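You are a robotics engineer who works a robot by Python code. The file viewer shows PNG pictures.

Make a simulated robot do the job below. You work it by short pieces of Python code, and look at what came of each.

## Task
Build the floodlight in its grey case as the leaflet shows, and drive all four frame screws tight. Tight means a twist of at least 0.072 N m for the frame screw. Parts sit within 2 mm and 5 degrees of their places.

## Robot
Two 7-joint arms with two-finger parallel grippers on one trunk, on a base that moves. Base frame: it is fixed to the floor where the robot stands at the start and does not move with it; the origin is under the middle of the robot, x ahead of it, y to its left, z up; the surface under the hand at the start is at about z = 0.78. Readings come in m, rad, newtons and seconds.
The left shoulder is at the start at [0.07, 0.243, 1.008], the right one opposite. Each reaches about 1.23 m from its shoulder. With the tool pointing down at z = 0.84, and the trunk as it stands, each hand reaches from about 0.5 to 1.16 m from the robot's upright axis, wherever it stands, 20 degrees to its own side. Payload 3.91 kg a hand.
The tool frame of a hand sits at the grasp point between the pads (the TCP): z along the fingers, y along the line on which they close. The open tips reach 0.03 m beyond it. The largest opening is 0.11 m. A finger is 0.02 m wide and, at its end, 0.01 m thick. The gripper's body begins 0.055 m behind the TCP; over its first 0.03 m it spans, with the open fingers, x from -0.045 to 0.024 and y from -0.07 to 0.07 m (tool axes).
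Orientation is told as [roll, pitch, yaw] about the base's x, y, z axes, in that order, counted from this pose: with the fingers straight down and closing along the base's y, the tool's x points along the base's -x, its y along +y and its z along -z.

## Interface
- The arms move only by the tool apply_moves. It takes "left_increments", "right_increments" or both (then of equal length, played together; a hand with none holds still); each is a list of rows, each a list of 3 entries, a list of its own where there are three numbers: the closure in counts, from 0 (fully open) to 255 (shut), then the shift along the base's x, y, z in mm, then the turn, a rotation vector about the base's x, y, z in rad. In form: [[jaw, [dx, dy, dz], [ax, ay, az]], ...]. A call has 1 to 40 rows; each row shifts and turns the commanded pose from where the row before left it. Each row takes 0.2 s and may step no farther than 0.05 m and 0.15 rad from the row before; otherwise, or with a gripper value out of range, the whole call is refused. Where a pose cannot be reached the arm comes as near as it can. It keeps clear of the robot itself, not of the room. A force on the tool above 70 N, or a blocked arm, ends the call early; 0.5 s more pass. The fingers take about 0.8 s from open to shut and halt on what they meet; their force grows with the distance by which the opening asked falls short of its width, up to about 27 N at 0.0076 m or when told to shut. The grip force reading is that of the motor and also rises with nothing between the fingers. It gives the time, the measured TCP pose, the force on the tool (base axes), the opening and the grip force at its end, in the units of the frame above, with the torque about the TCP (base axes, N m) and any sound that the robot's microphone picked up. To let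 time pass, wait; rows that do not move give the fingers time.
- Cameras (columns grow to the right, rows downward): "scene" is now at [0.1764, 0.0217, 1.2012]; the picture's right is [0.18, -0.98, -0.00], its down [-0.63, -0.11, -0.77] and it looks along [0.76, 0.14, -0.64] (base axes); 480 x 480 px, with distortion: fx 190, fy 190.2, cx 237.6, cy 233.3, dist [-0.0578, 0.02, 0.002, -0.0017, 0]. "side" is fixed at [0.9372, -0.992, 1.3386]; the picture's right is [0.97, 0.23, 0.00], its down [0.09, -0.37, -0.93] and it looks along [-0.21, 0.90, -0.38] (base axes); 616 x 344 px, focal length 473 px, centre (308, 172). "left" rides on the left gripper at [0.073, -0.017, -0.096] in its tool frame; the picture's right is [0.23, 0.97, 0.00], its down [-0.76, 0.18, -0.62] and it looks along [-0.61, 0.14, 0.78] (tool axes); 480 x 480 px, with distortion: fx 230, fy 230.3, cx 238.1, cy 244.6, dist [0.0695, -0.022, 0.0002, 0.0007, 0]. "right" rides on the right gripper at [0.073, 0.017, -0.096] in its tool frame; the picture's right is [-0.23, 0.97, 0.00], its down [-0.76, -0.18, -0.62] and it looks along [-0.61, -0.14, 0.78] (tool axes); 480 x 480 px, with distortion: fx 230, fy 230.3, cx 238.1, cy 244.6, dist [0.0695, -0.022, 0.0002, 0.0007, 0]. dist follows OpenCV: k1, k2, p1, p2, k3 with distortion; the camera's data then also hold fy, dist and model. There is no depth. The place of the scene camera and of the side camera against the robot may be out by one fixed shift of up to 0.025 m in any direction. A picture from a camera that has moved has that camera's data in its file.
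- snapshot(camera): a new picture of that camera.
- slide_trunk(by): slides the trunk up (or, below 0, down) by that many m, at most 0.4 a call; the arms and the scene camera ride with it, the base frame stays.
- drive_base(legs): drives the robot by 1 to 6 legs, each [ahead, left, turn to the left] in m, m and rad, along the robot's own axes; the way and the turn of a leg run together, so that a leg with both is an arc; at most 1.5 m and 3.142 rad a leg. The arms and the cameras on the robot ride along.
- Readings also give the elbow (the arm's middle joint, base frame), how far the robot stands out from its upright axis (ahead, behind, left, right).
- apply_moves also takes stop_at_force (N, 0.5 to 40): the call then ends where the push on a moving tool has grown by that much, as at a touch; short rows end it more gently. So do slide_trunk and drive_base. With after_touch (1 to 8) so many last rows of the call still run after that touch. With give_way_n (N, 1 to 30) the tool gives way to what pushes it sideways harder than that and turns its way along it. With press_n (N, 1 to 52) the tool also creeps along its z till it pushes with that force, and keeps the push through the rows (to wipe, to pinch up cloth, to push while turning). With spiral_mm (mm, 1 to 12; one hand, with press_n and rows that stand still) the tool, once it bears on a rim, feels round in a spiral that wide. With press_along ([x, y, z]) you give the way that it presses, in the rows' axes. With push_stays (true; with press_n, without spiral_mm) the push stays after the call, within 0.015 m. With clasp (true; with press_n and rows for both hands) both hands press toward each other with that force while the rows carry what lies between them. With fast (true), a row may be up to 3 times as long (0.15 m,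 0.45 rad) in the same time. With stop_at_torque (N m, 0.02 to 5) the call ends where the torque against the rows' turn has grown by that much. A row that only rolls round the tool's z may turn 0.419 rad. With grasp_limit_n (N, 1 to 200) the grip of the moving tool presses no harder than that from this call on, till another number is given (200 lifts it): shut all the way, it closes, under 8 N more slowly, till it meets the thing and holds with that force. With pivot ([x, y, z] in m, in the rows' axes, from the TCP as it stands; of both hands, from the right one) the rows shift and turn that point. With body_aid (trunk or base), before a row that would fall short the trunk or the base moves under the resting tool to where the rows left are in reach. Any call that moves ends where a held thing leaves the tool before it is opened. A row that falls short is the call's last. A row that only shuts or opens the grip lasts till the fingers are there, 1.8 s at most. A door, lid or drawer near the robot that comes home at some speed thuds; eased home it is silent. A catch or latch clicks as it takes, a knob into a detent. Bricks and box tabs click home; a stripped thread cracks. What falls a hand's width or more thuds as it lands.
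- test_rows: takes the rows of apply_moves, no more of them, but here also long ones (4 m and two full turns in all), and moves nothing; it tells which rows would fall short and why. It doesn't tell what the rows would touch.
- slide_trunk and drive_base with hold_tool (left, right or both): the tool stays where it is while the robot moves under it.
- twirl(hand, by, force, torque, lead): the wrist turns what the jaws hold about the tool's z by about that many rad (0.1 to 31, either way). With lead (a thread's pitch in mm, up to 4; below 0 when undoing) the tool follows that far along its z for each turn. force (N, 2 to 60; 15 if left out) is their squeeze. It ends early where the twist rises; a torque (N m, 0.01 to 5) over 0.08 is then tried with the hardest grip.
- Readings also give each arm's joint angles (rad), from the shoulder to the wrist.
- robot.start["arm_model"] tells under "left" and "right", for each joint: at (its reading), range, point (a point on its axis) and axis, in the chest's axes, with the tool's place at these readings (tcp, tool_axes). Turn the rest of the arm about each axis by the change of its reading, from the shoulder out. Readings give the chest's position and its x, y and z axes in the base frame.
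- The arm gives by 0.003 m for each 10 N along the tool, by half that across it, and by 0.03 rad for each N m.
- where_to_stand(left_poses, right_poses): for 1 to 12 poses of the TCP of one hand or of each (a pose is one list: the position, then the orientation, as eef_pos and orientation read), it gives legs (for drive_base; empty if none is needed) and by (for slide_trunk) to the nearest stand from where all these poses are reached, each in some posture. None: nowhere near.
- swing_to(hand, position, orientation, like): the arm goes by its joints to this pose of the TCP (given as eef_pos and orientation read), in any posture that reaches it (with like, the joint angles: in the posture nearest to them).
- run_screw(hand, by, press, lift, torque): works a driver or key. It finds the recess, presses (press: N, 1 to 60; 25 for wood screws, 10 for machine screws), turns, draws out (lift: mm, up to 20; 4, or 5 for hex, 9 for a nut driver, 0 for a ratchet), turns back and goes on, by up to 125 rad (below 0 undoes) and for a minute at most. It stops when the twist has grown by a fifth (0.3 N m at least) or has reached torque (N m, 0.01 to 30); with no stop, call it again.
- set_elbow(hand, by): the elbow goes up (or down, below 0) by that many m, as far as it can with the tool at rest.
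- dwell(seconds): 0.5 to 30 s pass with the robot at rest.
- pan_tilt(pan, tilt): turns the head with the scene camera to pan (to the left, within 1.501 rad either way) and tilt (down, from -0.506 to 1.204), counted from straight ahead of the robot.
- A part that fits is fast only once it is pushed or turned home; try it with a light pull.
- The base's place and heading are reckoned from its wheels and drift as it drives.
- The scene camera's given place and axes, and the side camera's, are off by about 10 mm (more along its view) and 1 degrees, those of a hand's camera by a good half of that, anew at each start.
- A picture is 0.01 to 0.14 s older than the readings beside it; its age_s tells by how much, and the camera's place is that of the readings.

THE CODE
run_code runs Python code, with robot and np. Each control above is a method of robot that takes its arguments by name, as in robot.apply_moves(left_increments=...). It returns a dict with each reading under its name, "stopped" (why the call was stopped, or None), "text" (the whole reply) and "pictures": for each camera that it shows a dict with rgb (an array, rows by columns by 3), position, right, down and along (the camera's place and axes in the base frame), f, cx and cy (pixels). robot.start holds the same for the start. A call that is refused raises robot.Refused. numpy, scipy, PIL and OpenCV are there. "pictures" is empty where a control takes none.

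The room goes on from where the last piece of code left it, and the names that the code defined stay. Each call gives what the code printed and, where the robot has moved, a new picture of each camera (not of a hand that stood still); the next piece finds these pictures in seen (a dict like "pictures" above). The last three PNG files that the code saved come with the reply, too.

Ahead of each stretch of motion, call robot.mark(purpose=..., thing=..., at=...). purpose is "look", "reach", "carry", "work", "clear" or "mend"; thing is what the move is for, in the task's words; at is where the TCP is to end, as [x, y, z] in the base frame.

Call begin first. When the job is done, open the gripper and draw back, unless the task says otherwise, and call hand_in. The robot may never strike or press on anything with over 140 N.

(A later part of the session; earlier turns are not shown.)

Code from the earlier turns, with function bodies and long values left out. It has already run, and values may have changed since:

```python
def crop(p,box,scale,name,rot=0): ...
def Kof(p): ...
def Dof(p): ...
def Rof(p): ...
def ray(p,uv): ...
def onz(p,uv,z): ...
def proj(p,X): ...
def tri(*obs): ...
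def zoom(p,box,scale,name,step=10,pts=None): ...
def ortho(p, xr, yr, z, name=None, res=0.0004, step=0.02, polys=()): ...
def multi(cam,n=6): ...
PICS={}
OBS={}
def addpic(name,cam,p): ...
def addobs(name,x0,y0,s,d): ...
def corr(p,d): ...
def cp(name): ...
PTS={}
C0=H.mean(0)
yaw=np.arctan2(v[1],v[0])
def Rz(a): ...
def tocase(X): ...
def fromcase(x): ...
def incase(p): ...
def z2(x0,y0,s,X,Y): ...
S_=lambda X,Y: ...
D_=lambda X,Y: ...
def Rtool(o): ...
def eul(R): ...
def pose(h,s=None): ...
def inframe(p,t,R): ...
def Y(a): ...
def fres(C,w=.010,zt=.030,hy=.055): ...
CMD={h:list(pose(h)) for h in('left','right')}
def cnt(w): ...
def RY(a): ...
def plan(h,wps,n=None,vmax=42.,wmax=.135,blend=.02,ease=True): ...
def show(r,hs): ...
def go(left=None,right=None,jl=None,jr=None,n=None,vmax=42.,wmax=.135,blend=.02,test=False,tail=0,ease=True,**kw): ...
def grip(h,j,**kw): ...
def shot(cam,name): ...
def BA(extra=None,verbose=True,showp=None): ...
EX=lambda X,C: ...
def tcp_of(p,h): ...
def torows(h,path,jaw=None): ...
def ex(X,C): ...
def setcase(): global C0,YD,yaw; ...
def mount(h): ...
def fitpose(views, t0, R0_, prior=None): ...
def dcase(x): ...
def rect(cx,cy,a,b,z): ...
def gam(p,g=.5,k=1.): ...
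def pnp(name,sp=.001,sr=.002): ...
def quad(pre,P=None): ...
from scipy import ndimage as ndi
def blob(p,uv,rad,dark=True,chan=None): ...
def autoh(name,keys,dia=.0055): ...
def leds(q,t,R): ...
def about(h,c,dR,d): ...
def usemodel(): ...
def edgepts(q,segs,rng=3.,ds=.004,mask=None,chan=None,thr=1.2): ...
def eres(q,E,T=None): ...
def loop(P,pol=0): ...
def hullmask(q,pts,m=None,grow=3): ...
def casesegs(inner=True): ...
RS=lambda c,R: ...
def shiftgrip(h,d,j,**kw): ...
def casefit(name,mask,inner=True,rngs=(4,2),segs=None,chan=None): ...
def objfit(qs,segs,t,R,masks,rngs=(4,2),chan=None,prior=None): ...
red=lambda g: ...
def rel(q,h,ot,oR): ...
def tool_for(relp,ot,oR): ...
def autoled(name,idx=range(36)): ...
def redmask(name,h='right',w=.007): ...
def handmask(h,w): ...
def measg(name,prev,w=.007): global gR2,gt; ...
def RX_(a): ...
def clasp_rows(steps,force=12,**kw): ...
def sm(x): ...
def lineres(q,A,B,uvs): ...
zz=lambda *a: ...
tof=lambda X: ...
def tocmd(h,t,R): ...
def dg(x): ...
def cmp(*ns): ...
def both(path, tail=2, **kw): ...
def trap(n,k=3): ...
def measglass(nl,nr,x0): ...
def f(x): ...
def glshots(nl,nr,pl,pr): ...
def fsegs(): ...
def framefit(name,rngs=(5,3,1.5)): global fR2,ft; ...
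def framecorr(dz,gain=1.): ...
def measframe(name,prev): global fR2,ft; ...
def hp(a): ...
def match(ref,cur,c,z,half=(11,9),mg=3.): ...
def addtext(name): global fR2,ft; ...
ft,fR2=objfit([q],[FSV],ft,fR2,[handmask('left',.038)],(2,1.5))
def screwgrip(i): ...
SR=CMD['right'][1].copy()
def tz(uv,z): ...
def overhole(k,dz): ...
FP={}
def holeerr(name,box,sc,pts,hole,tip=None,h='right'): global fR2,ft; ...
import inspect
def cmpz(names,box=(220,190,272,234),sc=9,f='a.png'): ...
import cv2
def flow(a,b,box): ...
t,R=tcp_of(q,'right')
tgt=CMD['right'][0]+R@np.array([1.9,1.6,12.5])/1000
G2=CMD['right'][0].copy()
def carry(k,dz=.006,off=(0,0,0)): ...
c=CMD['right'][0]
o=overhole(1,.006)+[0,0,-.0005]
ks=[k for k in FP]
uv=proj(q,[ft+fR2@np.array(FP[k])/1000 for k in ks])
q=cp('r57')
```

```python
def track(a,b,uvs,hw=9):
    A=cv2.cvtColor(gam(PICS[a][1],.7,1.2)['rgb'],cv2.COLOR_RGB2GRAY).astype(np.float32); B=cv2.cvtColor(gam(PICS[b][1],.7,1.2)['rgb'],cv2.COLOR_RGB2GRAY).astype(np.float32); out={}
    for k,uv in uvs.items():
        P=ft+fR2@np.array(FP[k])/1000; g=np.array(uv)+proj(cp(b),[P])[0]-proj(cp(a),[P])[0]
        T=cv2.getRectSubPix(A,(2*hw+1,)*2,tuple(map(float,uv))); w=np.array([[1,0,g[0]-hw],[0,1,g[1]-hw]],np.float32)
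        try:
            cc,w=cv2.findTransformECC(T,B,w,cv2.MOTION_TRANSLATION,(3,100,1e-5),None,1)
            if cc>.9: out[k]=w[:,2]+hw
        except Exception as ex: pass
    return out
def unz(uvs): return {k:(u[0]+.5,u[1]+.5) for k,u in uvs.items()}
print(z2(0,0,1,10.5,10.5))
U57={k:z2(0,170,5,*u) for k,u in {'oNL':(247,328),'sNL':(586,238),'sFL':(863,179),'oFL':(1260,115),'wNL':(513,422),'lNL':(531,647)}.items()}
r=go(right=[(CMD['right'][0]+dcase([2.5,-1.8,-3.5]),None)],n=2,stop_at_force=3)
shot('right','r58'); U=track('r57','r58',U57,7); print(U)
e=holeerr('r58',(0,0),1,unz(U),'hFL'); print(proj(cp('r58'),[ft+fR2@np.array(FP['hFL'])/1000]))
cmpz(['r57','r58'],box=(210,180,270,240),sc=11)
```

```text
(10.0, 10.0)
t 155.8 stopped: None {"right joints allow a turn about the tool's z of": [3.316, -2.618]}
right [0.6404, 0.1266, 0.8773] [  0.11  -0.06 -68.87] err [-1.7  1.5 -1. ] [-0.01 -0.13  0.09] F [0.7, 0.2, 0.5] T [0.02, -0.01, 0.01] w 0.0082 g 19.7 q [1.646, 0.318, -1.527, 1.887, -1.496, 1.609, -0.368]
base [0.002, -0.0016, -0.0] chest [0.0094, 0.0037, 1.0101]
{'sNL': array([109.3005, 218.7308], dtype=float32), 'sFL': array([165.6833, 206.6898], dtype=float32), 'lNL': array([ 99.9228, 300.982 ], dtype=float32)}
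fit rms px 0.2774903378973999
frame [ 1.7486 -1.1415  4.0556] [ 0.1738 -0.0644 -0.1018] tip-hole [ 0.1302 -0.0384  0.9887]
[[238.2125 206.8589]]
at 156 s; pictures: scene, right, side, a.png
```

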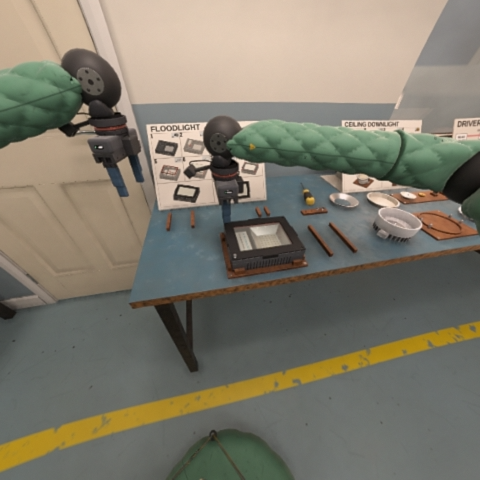

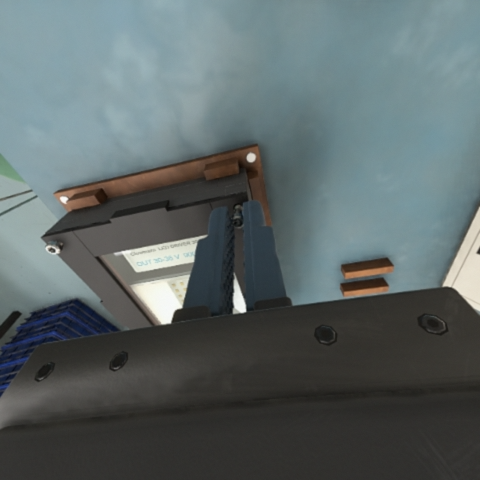

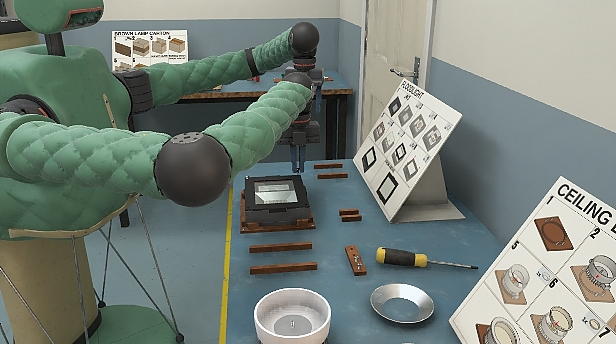

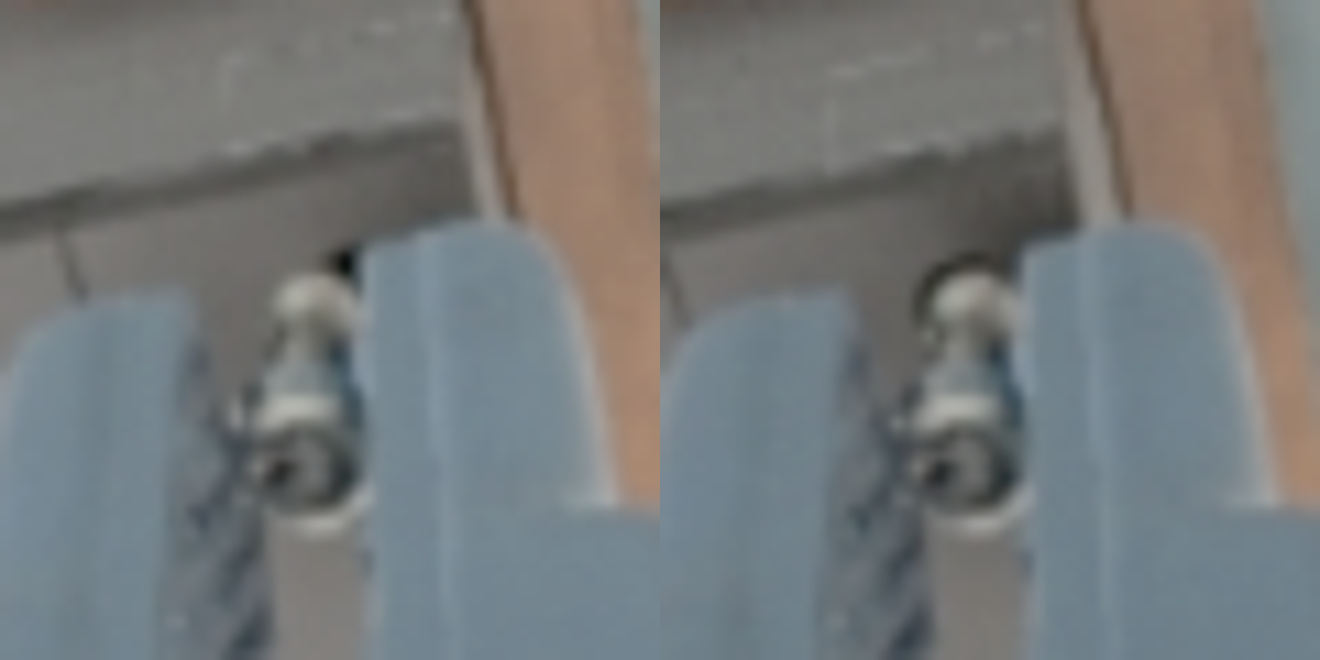

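```python
c=CMD['right'][0]
r=go(right=[(c+dcase([-0.3,0,-1.0]),None),(c+dcase([-0.4,0,-9.5]),None)],n=6,ease=False,blend=0,tail=1,stop_at_force=3.5)
shot('right','r59'); print(tcp_of(cp('r59'),'right')[0])
cmpz(['r58','r59'],box=(210,180,270,240),sc=11)
```

```text
t 157.7 stopped: stopped in row 7 (right hand): the force on the tool changed by as much as was asked; the commanded pose now lies on the row's line, as far along as the tool got {"right joints allow a turn about the tool's z of": [3.316, -2.618], 'stopped in row 7 (right hand)': "the force on the tool changed by as much as was asked; the commanded pose now lies on the row's line, as far along as the tool got"}
right [0.6413, 0.1255, 0.87] [  0.11  -0.06 -68.87] err [0. 0. 0.] [0. 0. 0.] F [-0.5, 0.5, 1.6] T [0.01, -0.03, -0.02] w 0.0082 g 19.8 q [1.646, 0.319, -1.543, 1.888, -1.499, 1.593, -0.37]
base [0.002, -0.0016, -0.0] chest [0.0093, 0.0037, 1.01]
[0.6418 0.1238 0.8686]
at 158 s; pictures: scene, right, side, a.png
```

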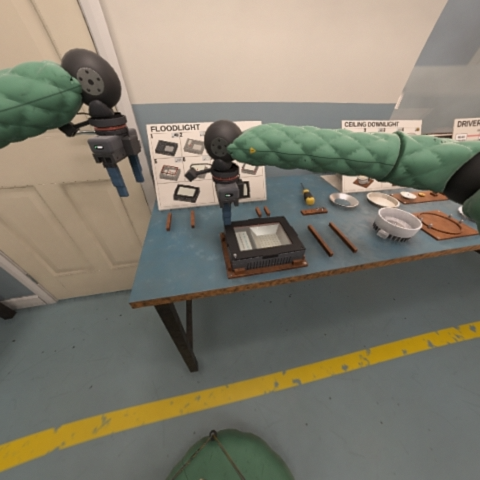

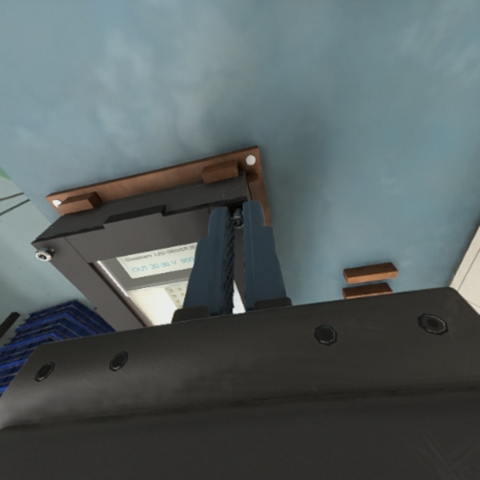

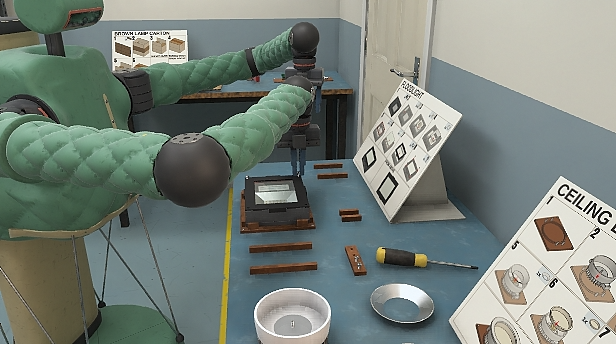

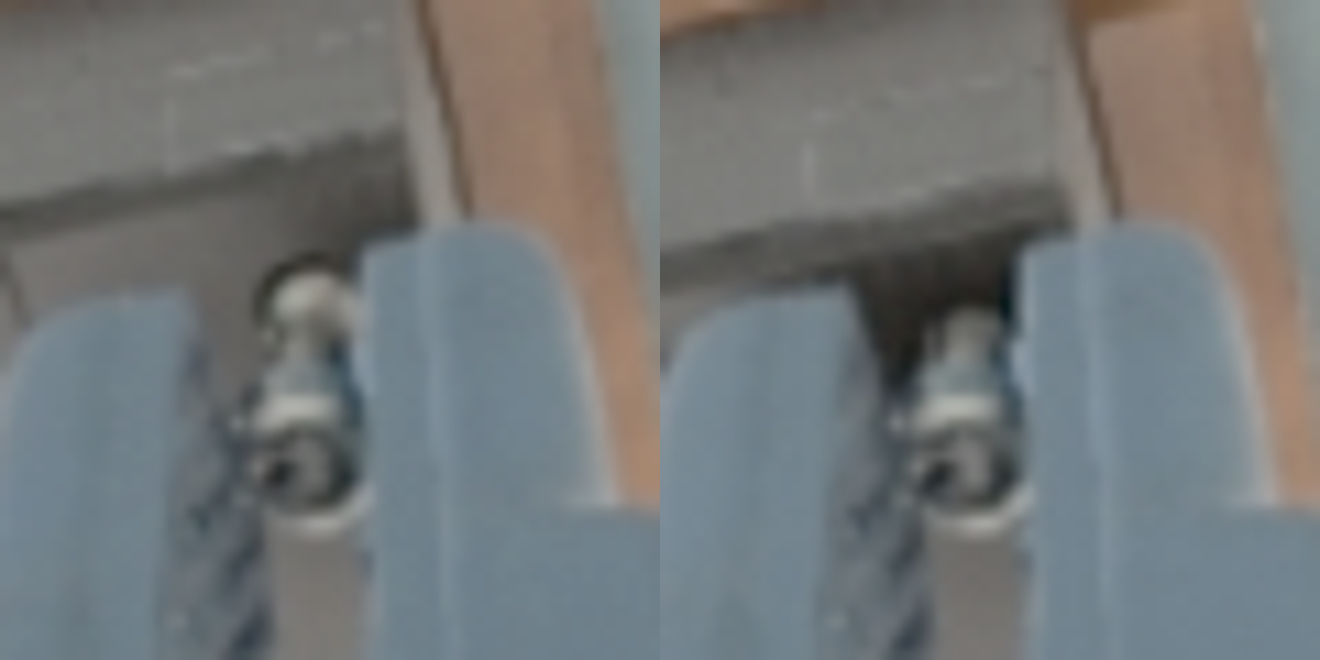

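```python
U=track('r57','r59',U57,7); print(U)
e=holeerr('r59',(0,0),1,unz(U),'hFL')
```

```text
{'oNL': array([ 30.656 , 242.8214], dtype=float32), 'sNL': array([102.6755, 224.1634], dtype=float32), 'sFL': array([161.6765, 211.7051], dtype=float32)}
fit rms px 0.18016289443741645
frame [ 1.7328 -1.1683  4.903 ] [ 0.0063 -0.0648  0.0074] tip-hole [-0.4287 -1.7525 -8.1855]
at 158 s; pictures: none, as the robot has not moved
```

```python
c=CMD['right'][0]
robot.mark(purpose='clear',thing='frame screw 2',at=list(map(float,c+[0,0,.02])))
r=grip('right',cnt(20))
shot('right','r60')
U=track('r57','r60',U57,7); e=holeerr('r60',(0,0),1,unz(U),'hFL'); q=cp('r60')
uv=proj(q,[ft+fR2@(np.array(FP['hFL'])+[0,0,z])/1000 for z in(0,6.8,10)]); print(uv)
zoom(gam(PICS['r60'][1],.6,1.3),(210,190,270,250),14,'a.png',pts=uv)
```

```text
t 158.3 stopped: None {'left_mean force': [-0.04, -0.01, 0.1], 'right_mean force': [-0.09, 0.11, 0.62], "right joints allow a turn about the tool's z of": [3.316, -2.618]}
right [0.6416, 0.1261, 0.8698] [  0.    -0.06 -68.87] err [ 0.3  0.6 -0.2] [-0.04  0.11 -0.  ] F [-0.6, 0.4, -0.4] T [-0.01, 0.04, 0.0] w 0.0205 g 0.0 q [1.646, 0.319, -1.543, 1.887, -1.499, 1.595, -0.37]
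base [0.002, -0.0016, -0.0] chest [0.0094, 0.0037, 1.0099]
fit rms px 0.19907967197384166
frame [ 2.0296 -0.676   5.3203] [ 0.007  -0.0682  0.0472] tip-hole [-0.488  -2.1824 -8.941 ]
[[238.4008 211.6123]
 [238.413  217.4025]
 [238.4192 220.2802]]
at 158 s; pictures: scene, right, side, a.png
```

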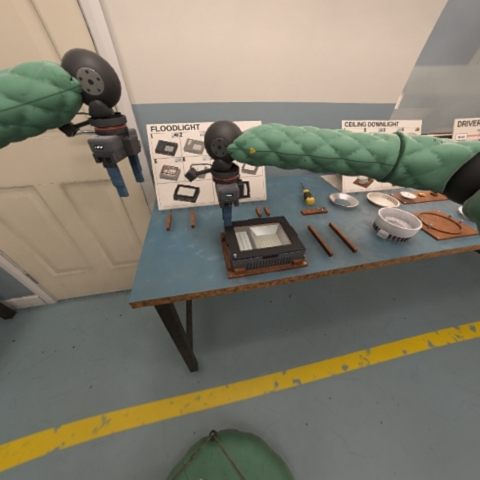

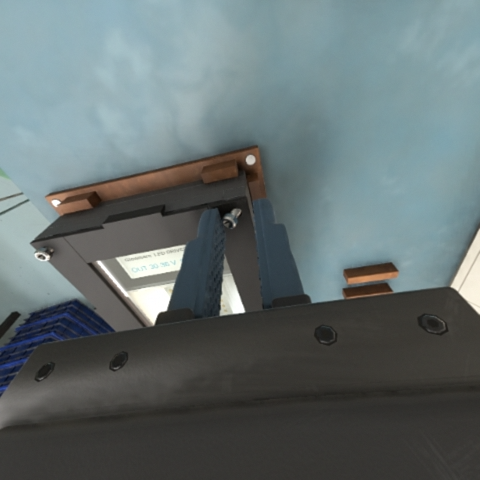

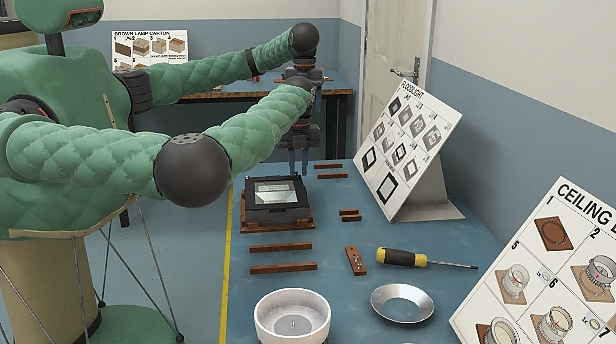

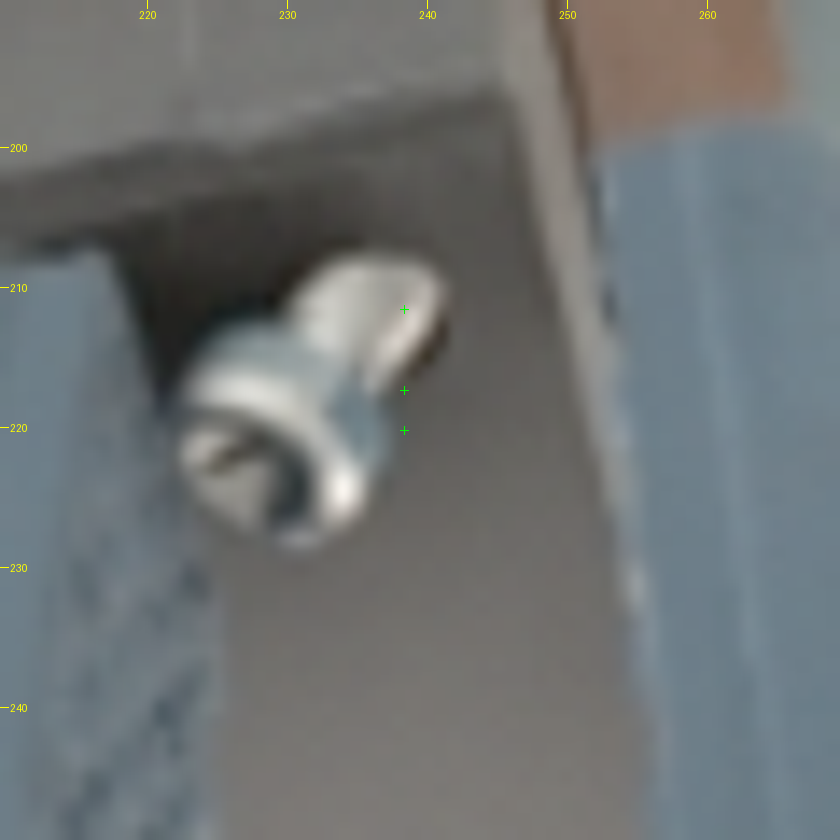

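```python
print({k:tocase(v).round(1).tolist() for k,v in PTS.items()})
print({k:v for k,v in OBS.items() if k[0] in('r45','r40','r39')})
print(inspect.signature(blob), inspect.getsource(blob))
zoom(gam(PICS['r60'][1],.6,1.3),(20,140,280,270),5.5,'a.png')
zoom(gam(PICS['r57'][1],.6,1.3),(20,140,280,270),5.5,'b.png')
```

```text
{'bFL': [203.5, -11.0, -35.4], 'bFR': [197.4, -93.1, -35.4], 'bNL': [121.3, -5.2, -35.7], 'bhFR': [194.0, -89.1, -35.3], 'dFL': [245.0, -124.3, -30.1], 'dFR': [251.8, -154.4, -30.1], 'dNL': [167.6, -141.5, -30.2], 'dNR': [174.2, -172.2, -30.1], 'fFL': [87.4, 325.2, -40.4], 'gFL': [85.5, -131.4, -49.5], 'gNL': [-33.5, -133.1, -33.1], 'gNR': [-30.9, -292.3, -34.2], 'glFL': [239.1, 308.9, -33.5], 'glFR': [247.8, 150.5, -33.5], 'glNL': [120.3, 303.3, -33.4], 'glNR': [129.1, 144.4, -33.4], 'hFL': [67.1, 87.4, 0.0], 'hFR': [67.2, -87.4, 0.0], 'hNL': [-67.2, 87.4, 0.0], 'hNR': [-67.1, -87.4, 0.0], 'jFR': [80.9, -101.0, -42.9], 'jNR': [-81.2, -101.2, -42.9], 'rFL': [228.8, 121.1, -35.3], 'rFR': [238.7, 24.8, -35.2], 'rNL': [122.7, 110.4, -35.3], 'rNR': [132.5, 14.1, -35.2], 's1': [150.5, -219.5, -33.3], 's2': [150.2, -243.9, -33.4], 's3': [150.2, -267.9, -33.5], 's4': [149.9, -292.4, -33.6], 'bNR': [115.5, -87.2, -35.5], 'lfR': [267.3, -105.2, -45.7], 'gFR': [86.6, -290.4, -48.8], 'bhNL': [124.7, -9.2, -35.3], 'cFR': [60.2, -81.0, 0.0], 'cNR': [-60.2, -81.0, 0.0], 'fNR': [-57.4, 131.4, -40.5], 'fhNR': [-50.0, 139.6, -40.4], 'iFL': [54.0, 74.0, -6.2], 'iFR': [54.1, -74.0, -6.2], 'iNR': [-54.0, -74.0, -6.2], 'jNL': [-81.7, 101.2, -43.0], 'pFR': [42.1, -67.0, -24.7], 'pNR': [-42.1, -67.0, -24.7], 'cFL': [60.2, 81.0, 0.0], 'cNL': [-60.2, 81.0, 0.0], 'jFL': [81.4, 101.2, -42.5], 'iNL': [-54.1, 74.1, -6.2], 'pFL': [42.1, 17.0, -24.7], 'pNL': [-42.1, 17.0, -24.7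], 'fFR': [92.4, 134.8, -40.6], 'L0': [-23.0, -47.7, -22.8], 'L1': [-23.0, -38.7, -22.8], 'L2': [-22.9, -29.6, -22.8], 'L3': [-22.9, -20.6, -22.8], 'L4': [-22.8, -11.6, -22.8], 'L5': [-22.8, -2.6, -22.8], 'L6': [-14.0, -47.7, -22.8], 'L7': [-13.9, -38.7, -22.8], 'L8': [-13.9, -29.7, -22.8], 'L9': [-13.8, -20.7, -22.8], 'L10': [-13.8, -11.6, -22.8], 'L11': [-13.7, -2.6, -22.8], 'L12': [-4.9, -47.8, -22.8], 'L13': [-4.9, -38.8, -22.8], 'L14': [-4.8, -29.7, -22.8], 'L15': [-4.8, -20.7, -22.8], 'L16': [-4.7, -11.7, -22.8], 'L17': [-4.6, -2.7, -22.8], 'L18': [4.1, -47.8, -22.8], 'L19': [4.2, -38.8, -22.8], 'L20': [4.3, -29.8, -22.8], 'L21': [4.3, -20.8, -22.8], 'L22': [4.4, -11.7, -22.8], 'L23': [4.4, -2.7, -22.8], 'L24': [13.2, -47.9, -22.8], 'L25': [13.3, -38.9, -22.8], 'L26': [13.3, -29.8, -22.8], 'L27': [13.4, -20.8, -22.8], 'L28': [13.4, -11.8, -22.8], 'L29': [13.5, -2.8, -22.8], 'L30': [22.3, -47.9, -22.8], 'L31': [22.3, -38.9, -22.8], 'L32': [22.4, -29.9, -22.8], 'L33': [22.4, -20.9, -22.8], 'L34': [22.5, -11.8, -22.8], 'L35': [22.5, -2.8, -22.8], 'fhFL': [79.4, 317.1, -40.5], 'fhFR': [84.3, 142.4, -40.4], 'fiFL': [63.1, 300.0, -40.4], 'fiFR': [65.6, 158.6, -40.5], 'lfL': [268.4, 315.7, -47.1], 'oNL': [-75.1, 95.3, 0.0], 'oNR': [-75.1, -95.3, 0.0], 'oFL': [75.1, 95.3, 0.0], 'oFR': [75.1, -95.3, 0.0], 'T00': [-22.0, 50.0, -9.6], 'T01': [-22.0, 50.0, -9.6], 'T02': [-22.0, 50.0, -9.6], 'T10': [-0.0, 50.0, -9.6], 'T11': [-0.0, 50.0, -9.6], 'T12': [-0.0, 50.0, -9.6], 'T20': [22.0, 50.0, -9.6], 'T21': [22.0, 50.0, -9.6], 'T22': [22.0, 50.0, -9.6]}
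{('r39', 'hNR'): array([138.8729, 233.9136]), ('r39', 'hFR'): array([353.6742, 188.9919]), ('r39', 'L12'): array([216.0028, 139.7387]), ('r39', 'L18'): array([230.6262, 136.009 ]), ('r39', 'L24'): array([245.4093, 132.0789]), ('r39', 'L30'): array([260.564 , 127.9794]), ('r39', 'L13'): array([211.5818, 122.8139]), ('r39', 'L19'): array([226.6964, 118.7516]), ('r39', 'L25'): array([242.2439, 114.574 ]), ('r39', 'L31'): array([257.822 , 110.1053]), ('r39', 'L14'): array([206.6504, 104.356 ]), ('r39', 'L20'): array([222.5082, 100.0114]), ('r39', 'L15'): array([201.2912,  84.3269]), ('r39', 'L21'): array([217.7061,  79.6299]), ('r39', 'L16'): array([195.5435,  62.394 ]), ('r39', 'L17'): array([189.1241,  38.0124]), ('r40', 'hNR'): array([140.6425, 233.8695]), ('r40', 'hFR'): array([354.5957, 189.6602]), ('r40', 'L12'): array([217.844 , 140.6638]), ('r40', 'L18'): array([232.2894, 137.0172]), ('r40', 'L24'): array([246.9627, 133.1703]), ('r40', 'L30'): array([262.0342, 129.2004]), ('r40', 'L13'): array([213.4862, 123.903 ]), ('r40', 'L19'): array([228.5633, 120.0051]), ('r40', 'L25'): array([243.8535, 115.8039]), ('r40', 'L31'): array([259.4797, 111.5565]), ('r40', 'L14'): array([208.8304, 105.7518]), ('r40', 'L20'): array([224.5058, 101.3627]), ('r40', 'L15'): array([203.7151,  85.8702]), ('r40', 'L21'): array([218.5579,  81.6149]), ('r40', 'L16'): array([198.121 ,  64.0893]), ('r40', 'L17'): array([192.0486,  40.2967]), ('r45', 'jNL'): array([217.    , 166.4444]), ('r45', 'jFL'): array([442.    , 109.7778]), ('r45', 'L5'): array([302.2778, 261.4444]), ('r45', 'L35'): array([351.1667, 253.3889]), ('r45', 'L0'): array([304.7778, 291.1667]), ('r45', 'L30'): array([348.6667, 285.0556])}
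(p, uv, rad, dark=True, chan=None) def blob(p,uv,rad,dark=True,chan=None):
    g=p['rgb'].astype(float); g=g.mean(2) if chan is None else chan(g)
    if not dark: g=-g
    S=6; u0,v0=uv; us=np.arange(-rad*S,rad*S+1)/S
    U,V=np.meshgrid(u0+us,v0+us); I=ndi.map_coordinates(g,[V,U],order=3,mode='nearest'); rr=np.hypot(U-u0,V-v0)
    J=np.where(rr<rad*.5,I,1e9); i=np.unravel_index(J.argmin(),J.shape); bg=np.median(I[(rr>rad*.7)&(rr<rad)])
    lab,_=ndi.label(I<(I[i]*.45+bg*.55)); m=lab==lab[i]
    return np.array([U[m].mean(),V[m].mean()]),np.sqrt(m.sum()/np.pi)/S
at 158 s; pictures: a.png, b.png
```

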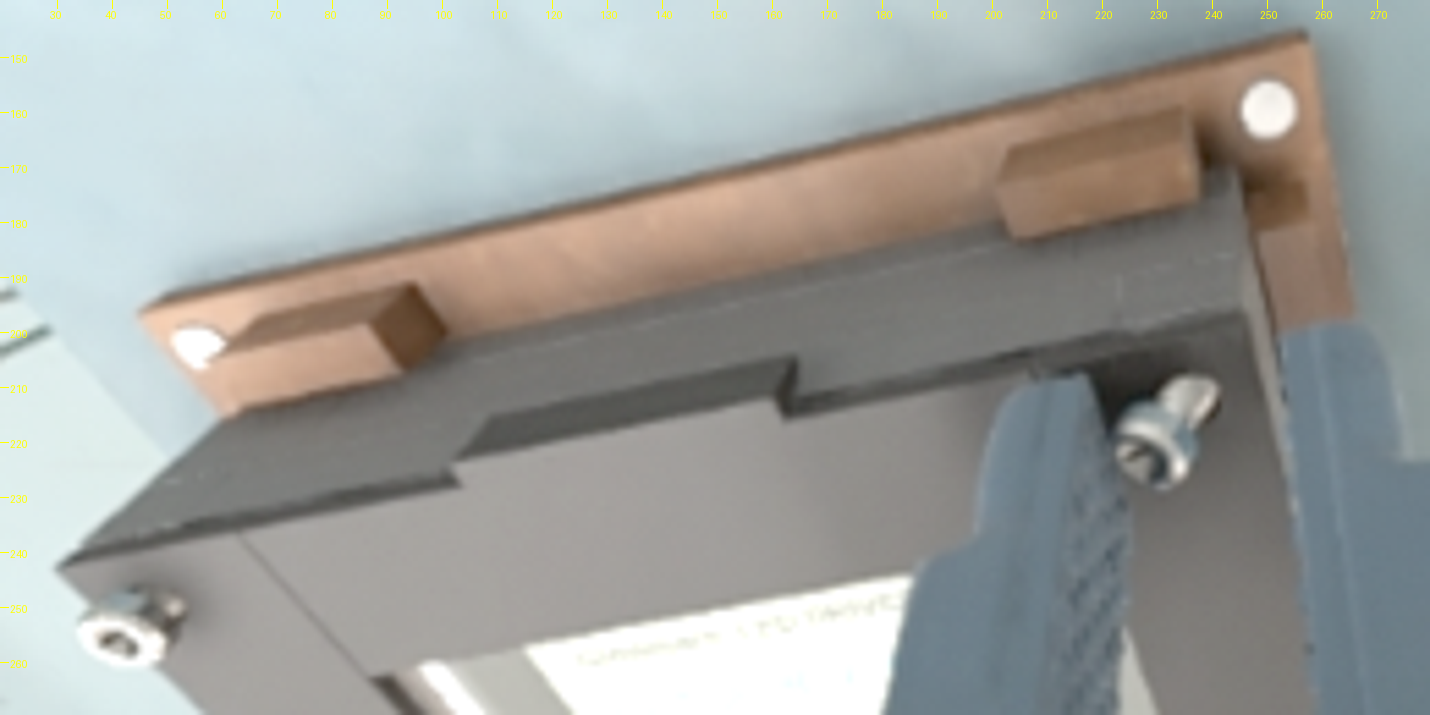

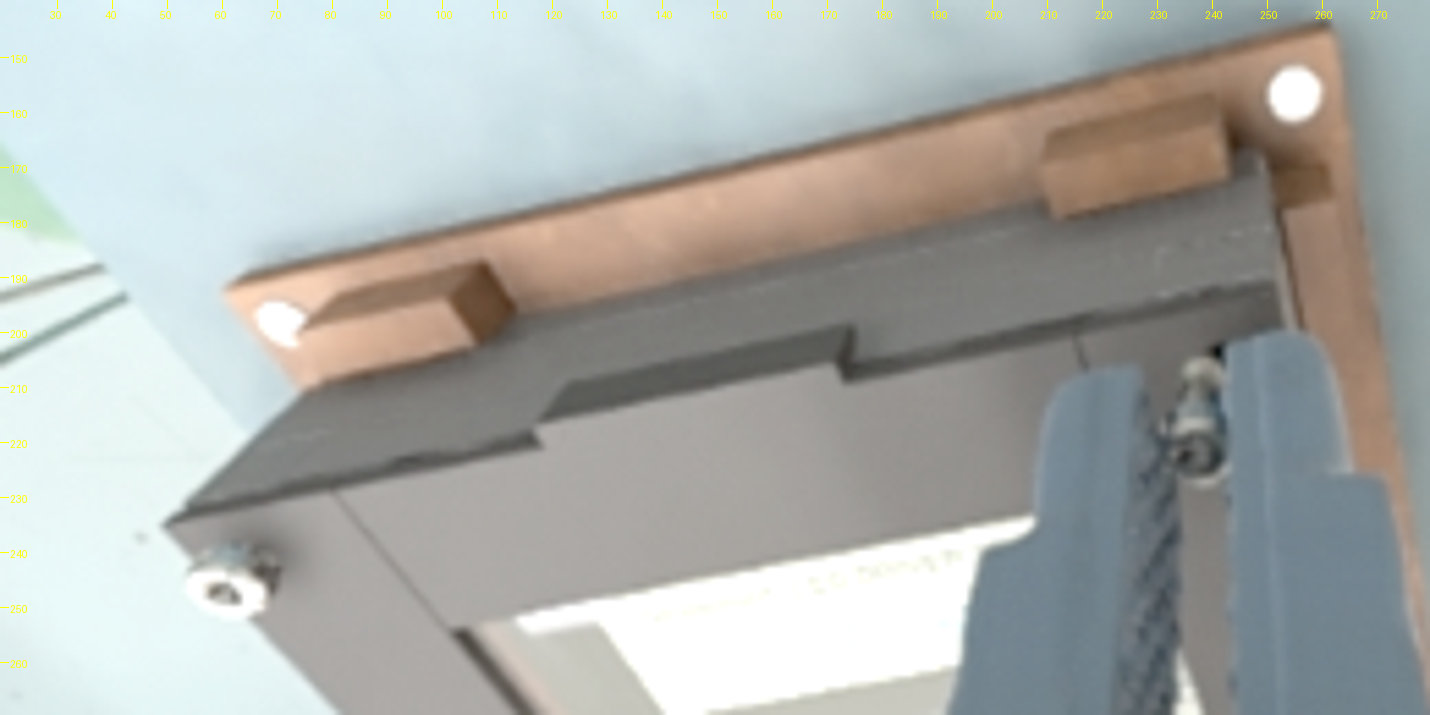

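```python
def jigframe(n,U):
    q=cp(n)
    for k in('jNL','jFL'):
        uv=proj(q,[PTS[k]])[0]
        for _ in range(2): uv,rad=blob(PICS[n][1],uv,8,dark=False,chan=lambda g:g.min(2))
        if k=='jFL' or uv[0]>150: OBS[(n,k)]=uv
    q=pnp(n,.0015,.001)
    print(n,{k:(tocase(onz(q,u,C0[2]+.0047))-FP[k])[:2].round(1).tolist() for k,u in U.items()}); return q
q=jigframe('r57',U57); print('head1',[tocase(onz(q,z2(20,140,5.5,226,594),C0[2]+.0115))])
U60={k:z2(20,140,5.5,*u) for k,u in {'oNL':(57,568),'sNL':(454,467),'sFL':(778,396),'oFL':(1246,322),'wNL':(370,678)}.items()}
q=jigframe('r60',U60); print('head1',[tocase(onz(q,z2(20,140,5.5,120,640),C0[2]+.0115))])
q=jigframe('r47',{k:z2(210,130,5,*u) for k,u in {'oNL':(76,346),'sNL':(503,228),'sFL':(868,145),'hFL':(1322,134),'wFL':(1101,310),'wNL':(290,466)}.items()})
cmpz(['r57','r58','r59','r60'],box=(25,225,80,275),sc=6)
```

```text
r57 pnp [ 0.9 -0.  -0.1  0.   0.1  0. ] {'jFL': 0.0}
r57 {'oNL': [-0.3, -0.3], 'sNL': [-0.3, -0.4], 'sFL': [0.7, -0.2], 'oFL': [0.1, -0.2], 'wNL': [0.4, -0.2], 'lNL': [-0.1, -0.2]}
head1 [array([-67.8118,  86.7022,  11.5   ])]
r60 pnp [-0.1 -0.8 -0.3  0.1 -0.  -0. ] {'jFL': 0.0}
r60 {'oNL': [2.2, 0.1], 'sNL': [1.4, -0.4], 'sFL': [2.0, 0.2], 'oFL': [0.7, 0.3], 'wNL': [1.4, 0.3]}
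head1 [array([-65.6558,  87.5798,  11.5   ])]
r47 pnp [-0.3 -0.   0.6  0.  -0.3  0.7] {'jNL': 0.2, 'jFL': 0.2}
r47 {'oNL': [0.4, -0.0], 'sNL': [-0.4, -0.0], 'sFL': [-0.4, -0.2], 'hFL': [-0.1, -0.2], 'wFL': [-0.4, -0.2], 'wNL': [-0.3, 0.4]}
at 158 s; pictures: a.png
```

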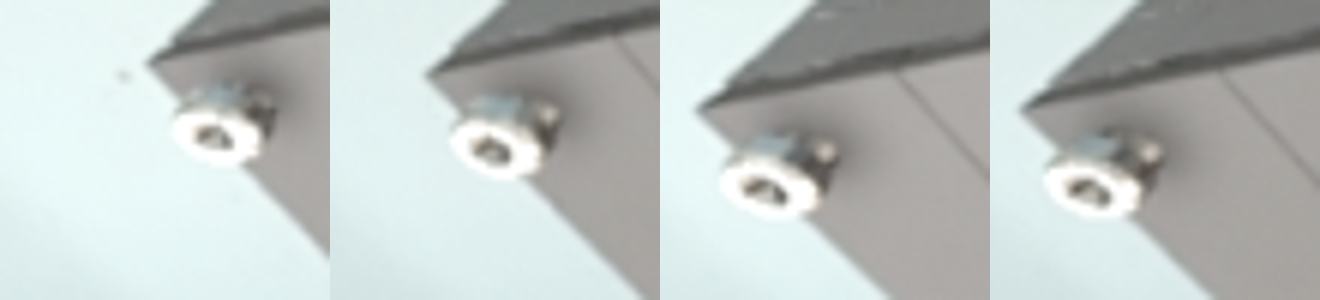

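```python
robot.mark(purpose='mend',thing='frame screw 2',at=list(map(float,CMD['right'][0]-[0,0,.004])))
r=grip('right',255,grasp_limit_n=7)
shot('right','r61')
cmpz(['r59','r60','r61'],box=(214,190,262,238),sc=10)
```

```text
t 159.6 stopped: None {'left_mean force': [-0.13, 0.17, -0.14], 'right_mean force': [-0.03, -0.08, 0.13], "right joints allow a turn about the tool's z of": [3.316, -2.618]}
right [0.6403, 0.1261, 0.8701] [  0.11  -0.29 -68.7 ] err [-1.   0.6  0.1] [-0.21 -0.08  0.17] F [0.0, -1.1, 0.8] T [-0.05, 0.01, -0.04] w 0.0082 g 5.1 q [1.648, 0.318, -1.543, 1.887, -1.497, 1.597, -0.37]
base [0.002, -0.0016, -0.0] chest [0.0093, 0.0036, 1.01]
at 160 s; pictures: scene, right, side, a.png
```

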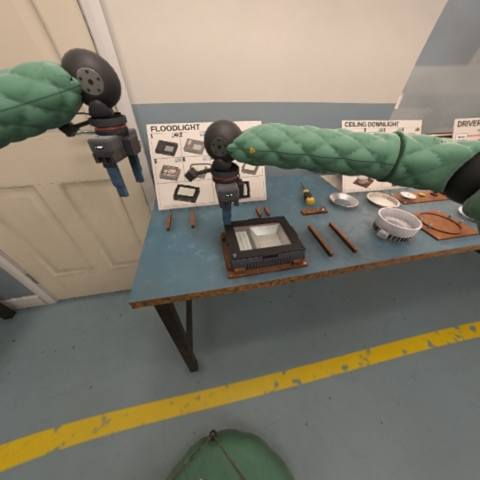

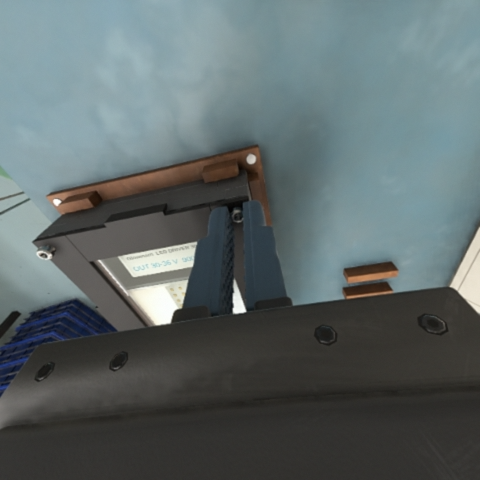

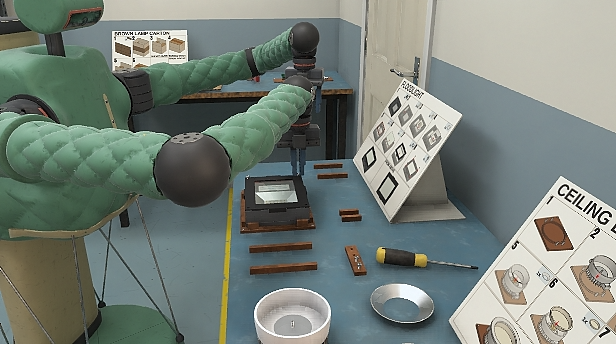

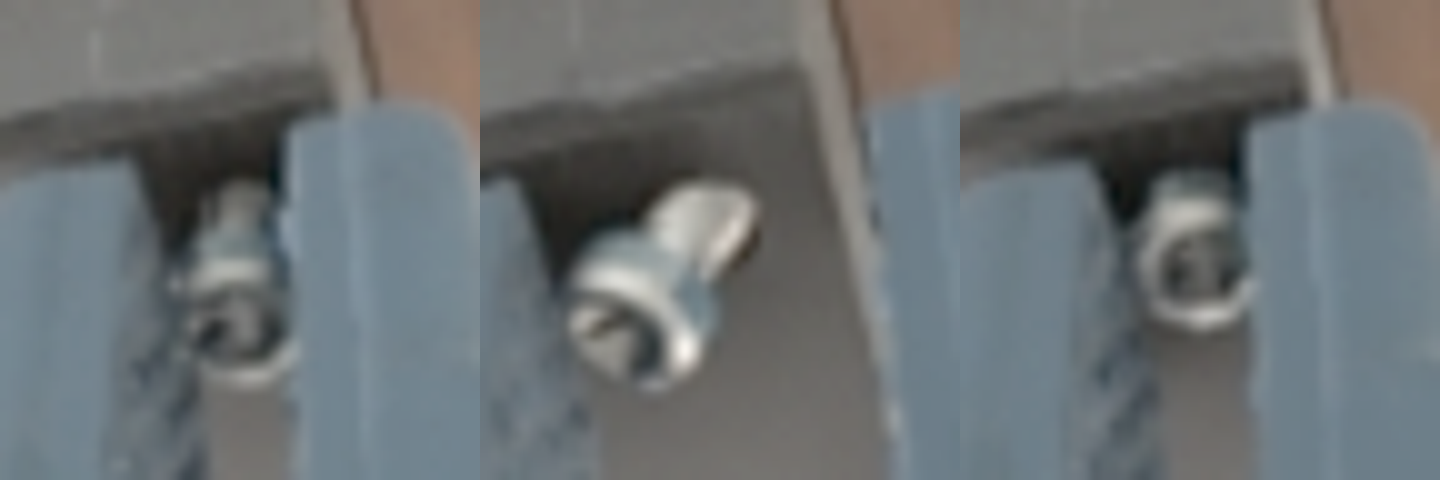

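```python
c=CMD['right'][0]
robot.mark(purpose='clear',thing='frame screw 2',at=list(map(float,c+[0,0,.02])))
r=grip('right',cnt(20),grasp_limit_n=15)
shot('right','r62')
U=track('r57','r62',U57,7); e=holeerr('r62',(0,0),1,unz(U),'hFL'); q=cp('r62')
uv=proj(q,[ft+fR2@(np.array(FP['hFL'])+[0,0,z])/1000 for z in(0,6.8,10)]); print(uv)
zoom(gam(PICS['r62'][1],.6,1.3),(210,190,270,250),12,'a.png',pts=uv)
```

```text
t 160.1 stopped: None {'left_mean force': [0.0, -0.16, 0.04], 'right_mean force': [0.12, -0.12, 0.09], "right joints allow a turn about the tool's z of": [3.316, -2.618]}
right [0.6407, 0.1257, 0.8696] [  0.     0.23 -68.87] err [-0.6  0.2 -0.4] [0.23 0.21 0.  ] F [0.4, 0.5, 0.4] T [-0.02, 0.02, 0.01] w 0.0205 g 0.0 q [1.644, 0.321, -1.541, 1.888, -1.497, 1.592, -0.372]
base [0.002, -0.0016, -0.0] chest [0.0094, 0.0037, 1.0099]
fit rms px 0.03543051881868485
frame [ 3.3653 -1.0434  5.708 ] [ 0.0006  0.0017 -0.0058] tip-hole [-1.4423 -1.5934 -8.4298]
[[240.086  211.6199]
 [240.1492 217.3324]
 [240.1807 220.1715]]
at 160 s; pictures: scene, right, side, a.png
```

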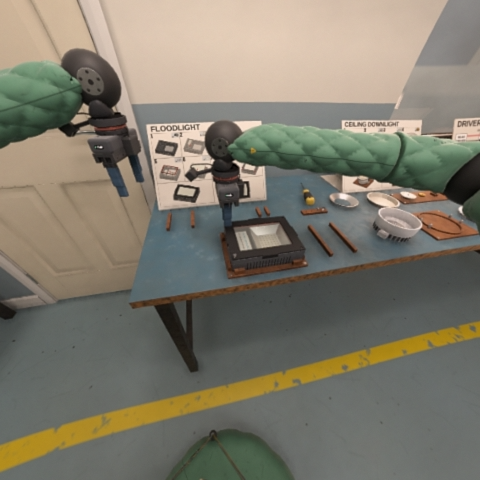

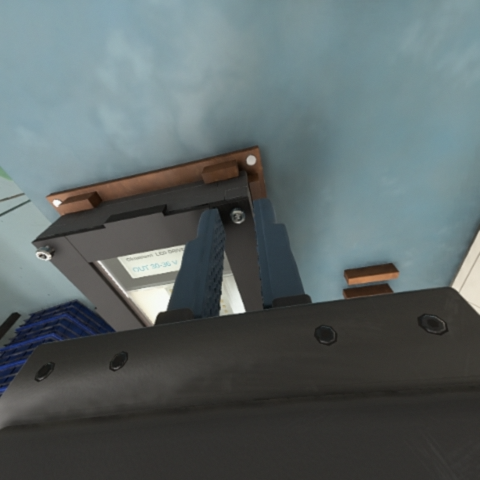

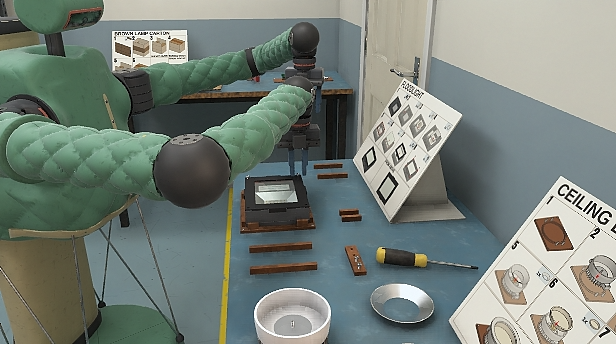

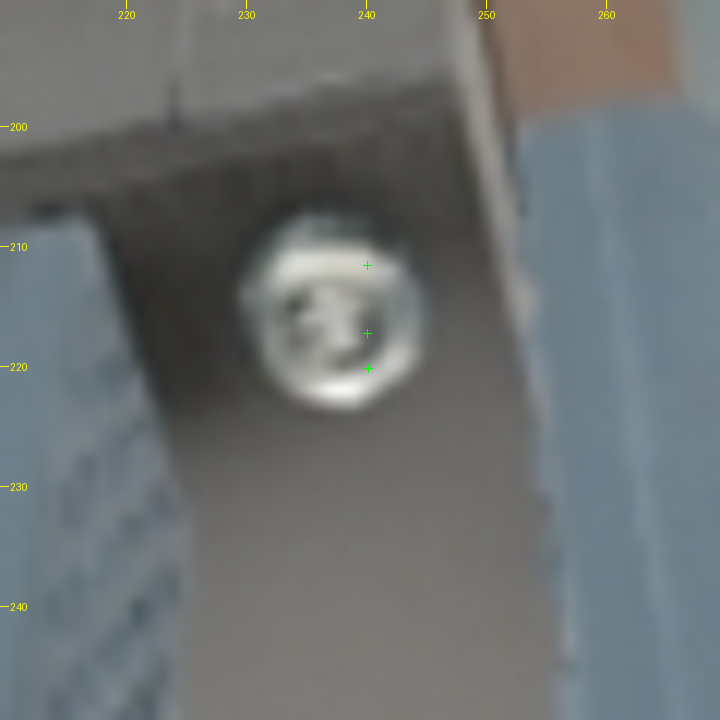

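```python
g3=G2+PTS['s3']-PTS['s2']; c=CMD['right'][0]
robot.mark(purpose='reach',thing='frame screw 3',at=list(map(float,g3)))
r=go(right=[(c+[0,0,.022],None),(np.r_[g3[:2]+[-.015,.02],.88],SR),(g3+[0,0,.013],SR)],blend=.015)
shot('right','r63')
def headfix(n,i,ks):
    q=cp(n)
    for k in ks:
        uv=proj(q,[PTS[k]])[0]; g=PICS[n][1]['rgb'].astype(float); s=g[...,2]
        best=None
        for du in np.arange(-7,7.1,.25):
            for dv in np.arange(-7,7.1,.25):
                a=np.linspace(0,2*np.pi,24,endpoint=False); P=PTS[k]+.0037*np.c_[np.cos(a),np.sin(a),0*a]; U=proj(q,P)+[du,dv] if best is None else U0+[du,dv]
                if best is None: U0=U-[du,dv]
                v=np.sort(ndi.map_coordinates(s,[U[:,1],U[:,0]],order=1))[:16].mean()
                if best is None or v>best[0]: best=(v,du,dv)
        OBS[(n,k)]=uv+best[1:]; print(k,best)
    q=pnp(n); t,R=tcp_of(q,'right'); d=(PTS['s%d'%i]-t)@R*1000; print('head in tool',d)
    zoom(PICS[n][1],(200,170,280,260),8,'a.png',pts=[OBS[(n,k)] for k in ks]); return d,R
d,R=headfix('r63',3,['s3','s4'])
```

```text
t 163.0 stopped: None {"right joints allow a turn about the tool's z of": [4.014, -1.92]}
right [0.8428, -0.1764, 0.8377] [  0.06  -0.17 -68.75] err [-1.8 -0.   2.1] [ 0.19 -0.33  0.23] F [0.0, -0.2, -1.3] T [0.01, -0.01, 0.01] w 0.0205 g 0.1 q [1.606, 0.693, -1.569, 1.634, -1.552, 1.59, -1.0]
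base [0.002, -0.0016, -0.0] chest [0.0107, 0.0017, 1.007]
s3 (np.float64(137.91532186267534), np.float64(0.25), np.float64(2.75))
s4 (np.float64(137.32382391523427), np.float64(0.75), np.float64(2.75))
r63 pnp [-0.2 -1.7  0.3  1.  -0.5  0.3] {'s3': 0.2, 's4': 0.3}
head in tool [ 0.2317  0.6893 41.3137]
at 163 s; pictures: scene, right, side, a.png
```

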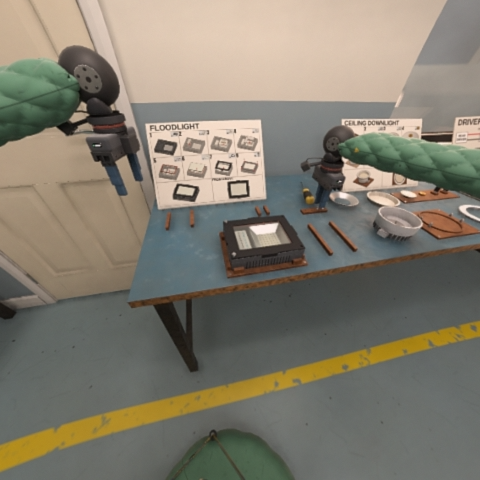

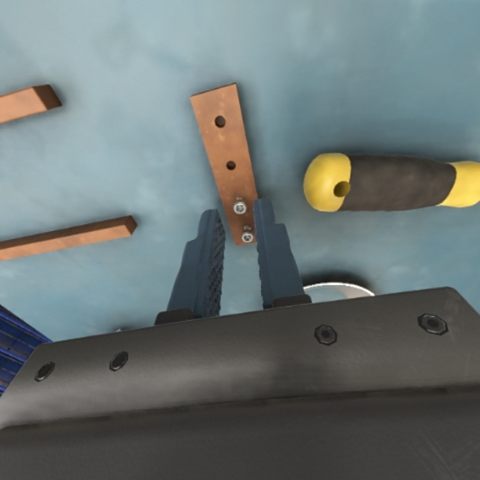

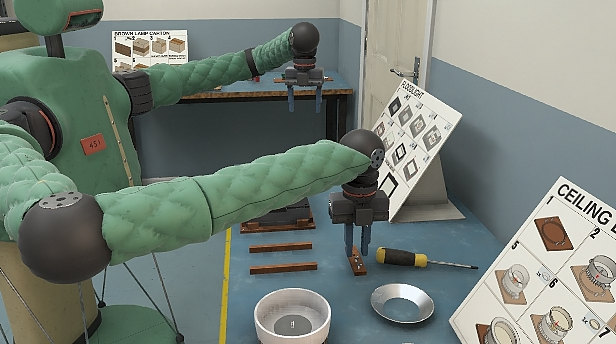

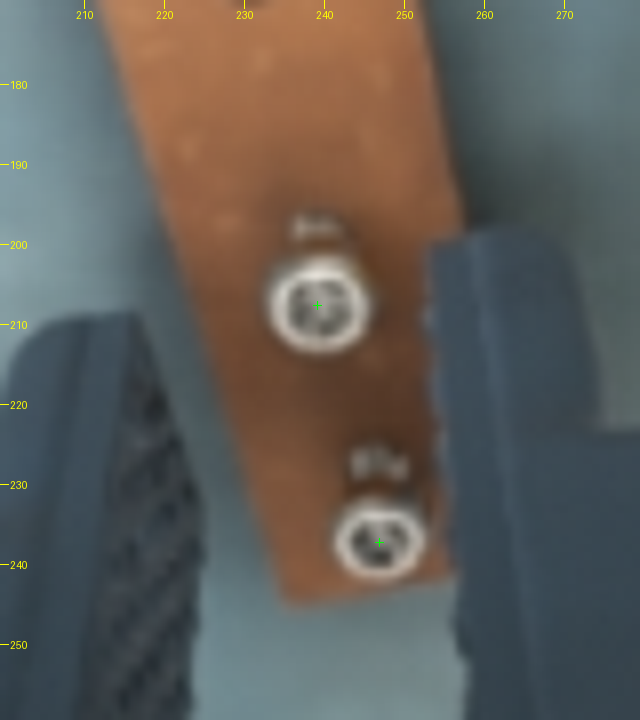

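```python
tgt=CMD['right'][0]+R@np.array([0.9,1.0,13.5])/1000
r=go(right=[(tgt,None)],n=3,stop_at_force=5)
assert not r['stopped']
r=grip('right',255,grasp_limit_n=15)
shot('right','r64'); G3=CMD['right'][0].copy()
cmpz(['r56','r64'],box=(214,196,266,244),f='c.png')
fl=flow('r56','r64',(230,212,245,232)); print('head shift px',fl, [ (k,v) for k,v in r.items() if 'right' in k and ('width' in k or 'open' in k)])
assert np.abs(fl).max()<2
STIP=np.array([.0003,-.0003,.042])
c=CMD['right'][0]; o=overhole(2,.010)+[.002,-.001,-.0005]
robot.mark(purpose='carry',thing='frame screw 3',at=list(map(float,overhole(2,-.009))))
r=go(right=[(c+[0,0,.03],SR),(np.r_[c[:2]+[-.01,.012],.885],SR),(o+[.012,-.012,.014],RY(YD-90)),(o,RY(YD-90))],blend=.012,vmax=36)
shot('right','r65')
ft,fR2=fromcase([0,0,4.7]),Rz(yaw)
q=cp('r65'); ks=[k for k in FP]; uv=proj(q,[ft+fR2@np.array(FP[k])/1000 for k in ks])
zoom(gam(PICS['r65'][1],.7,1.2),(0,60,280,280),5,'a.png',pts=uv)
zoom(gam(PICS['r65'][1],.6,1.3),(210,180,270,240),14,'b.png')
```

```text
t 164.3 stopped: None {"right joints allow a turn about the tool's z of": [4.014, -1.92]}
right [0.8433, -0.1726, 0.8224] [  0.06  -0.17 -68.75] err [-1.9  2.6  0.3] [ 0.19 -0.33  0.23] F [0.1, 1.0, -0.4] T [0.01, -0.05, 0.02] w 0.0205 g 0.0 q [1.59, 0.688, -1.574, 1.632, -1.564, 1.576, -0.997]
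base [0.002, -0.0016, -0.0] chest [0.0104, 0.0016, 1.007]
t 165.4 stopped: None {'left_mean force': [-0.04, -0.18, 0.0], 'right_mean force': [-0.1, -0.04, 0.33], "right joints allow a turn about the tool's z of": [4.014, -1.92]}
right [0.8435, -0.1725, 0.8227] [ -0.4   -0.23 -68.81] err [-1.7  2.7  0.6] [-0.03  0.08  0.17] F [0.4, 0.4, 0.9] T [0.01, 0.02, -0.01] w 0.0083 g 19.2 q [1.592, 0.686, -1.574, 1.628, -1.562, 1.58, -0.998]
base [0.002, -0.0016, -0.0] chest [0.0103, 0.0017, 1.007]
head shift px [0.9458 2.0988] [('right_width', 0.0083)]
Traceback (most recent call last):
  File "code112", line 8, in <module>
    assert np.abs(fl).max()<2
           ^^^^^^^^^^^^^^^^^^
AssertionError
at 165 s; pictures: scene, right, side, c.png
```

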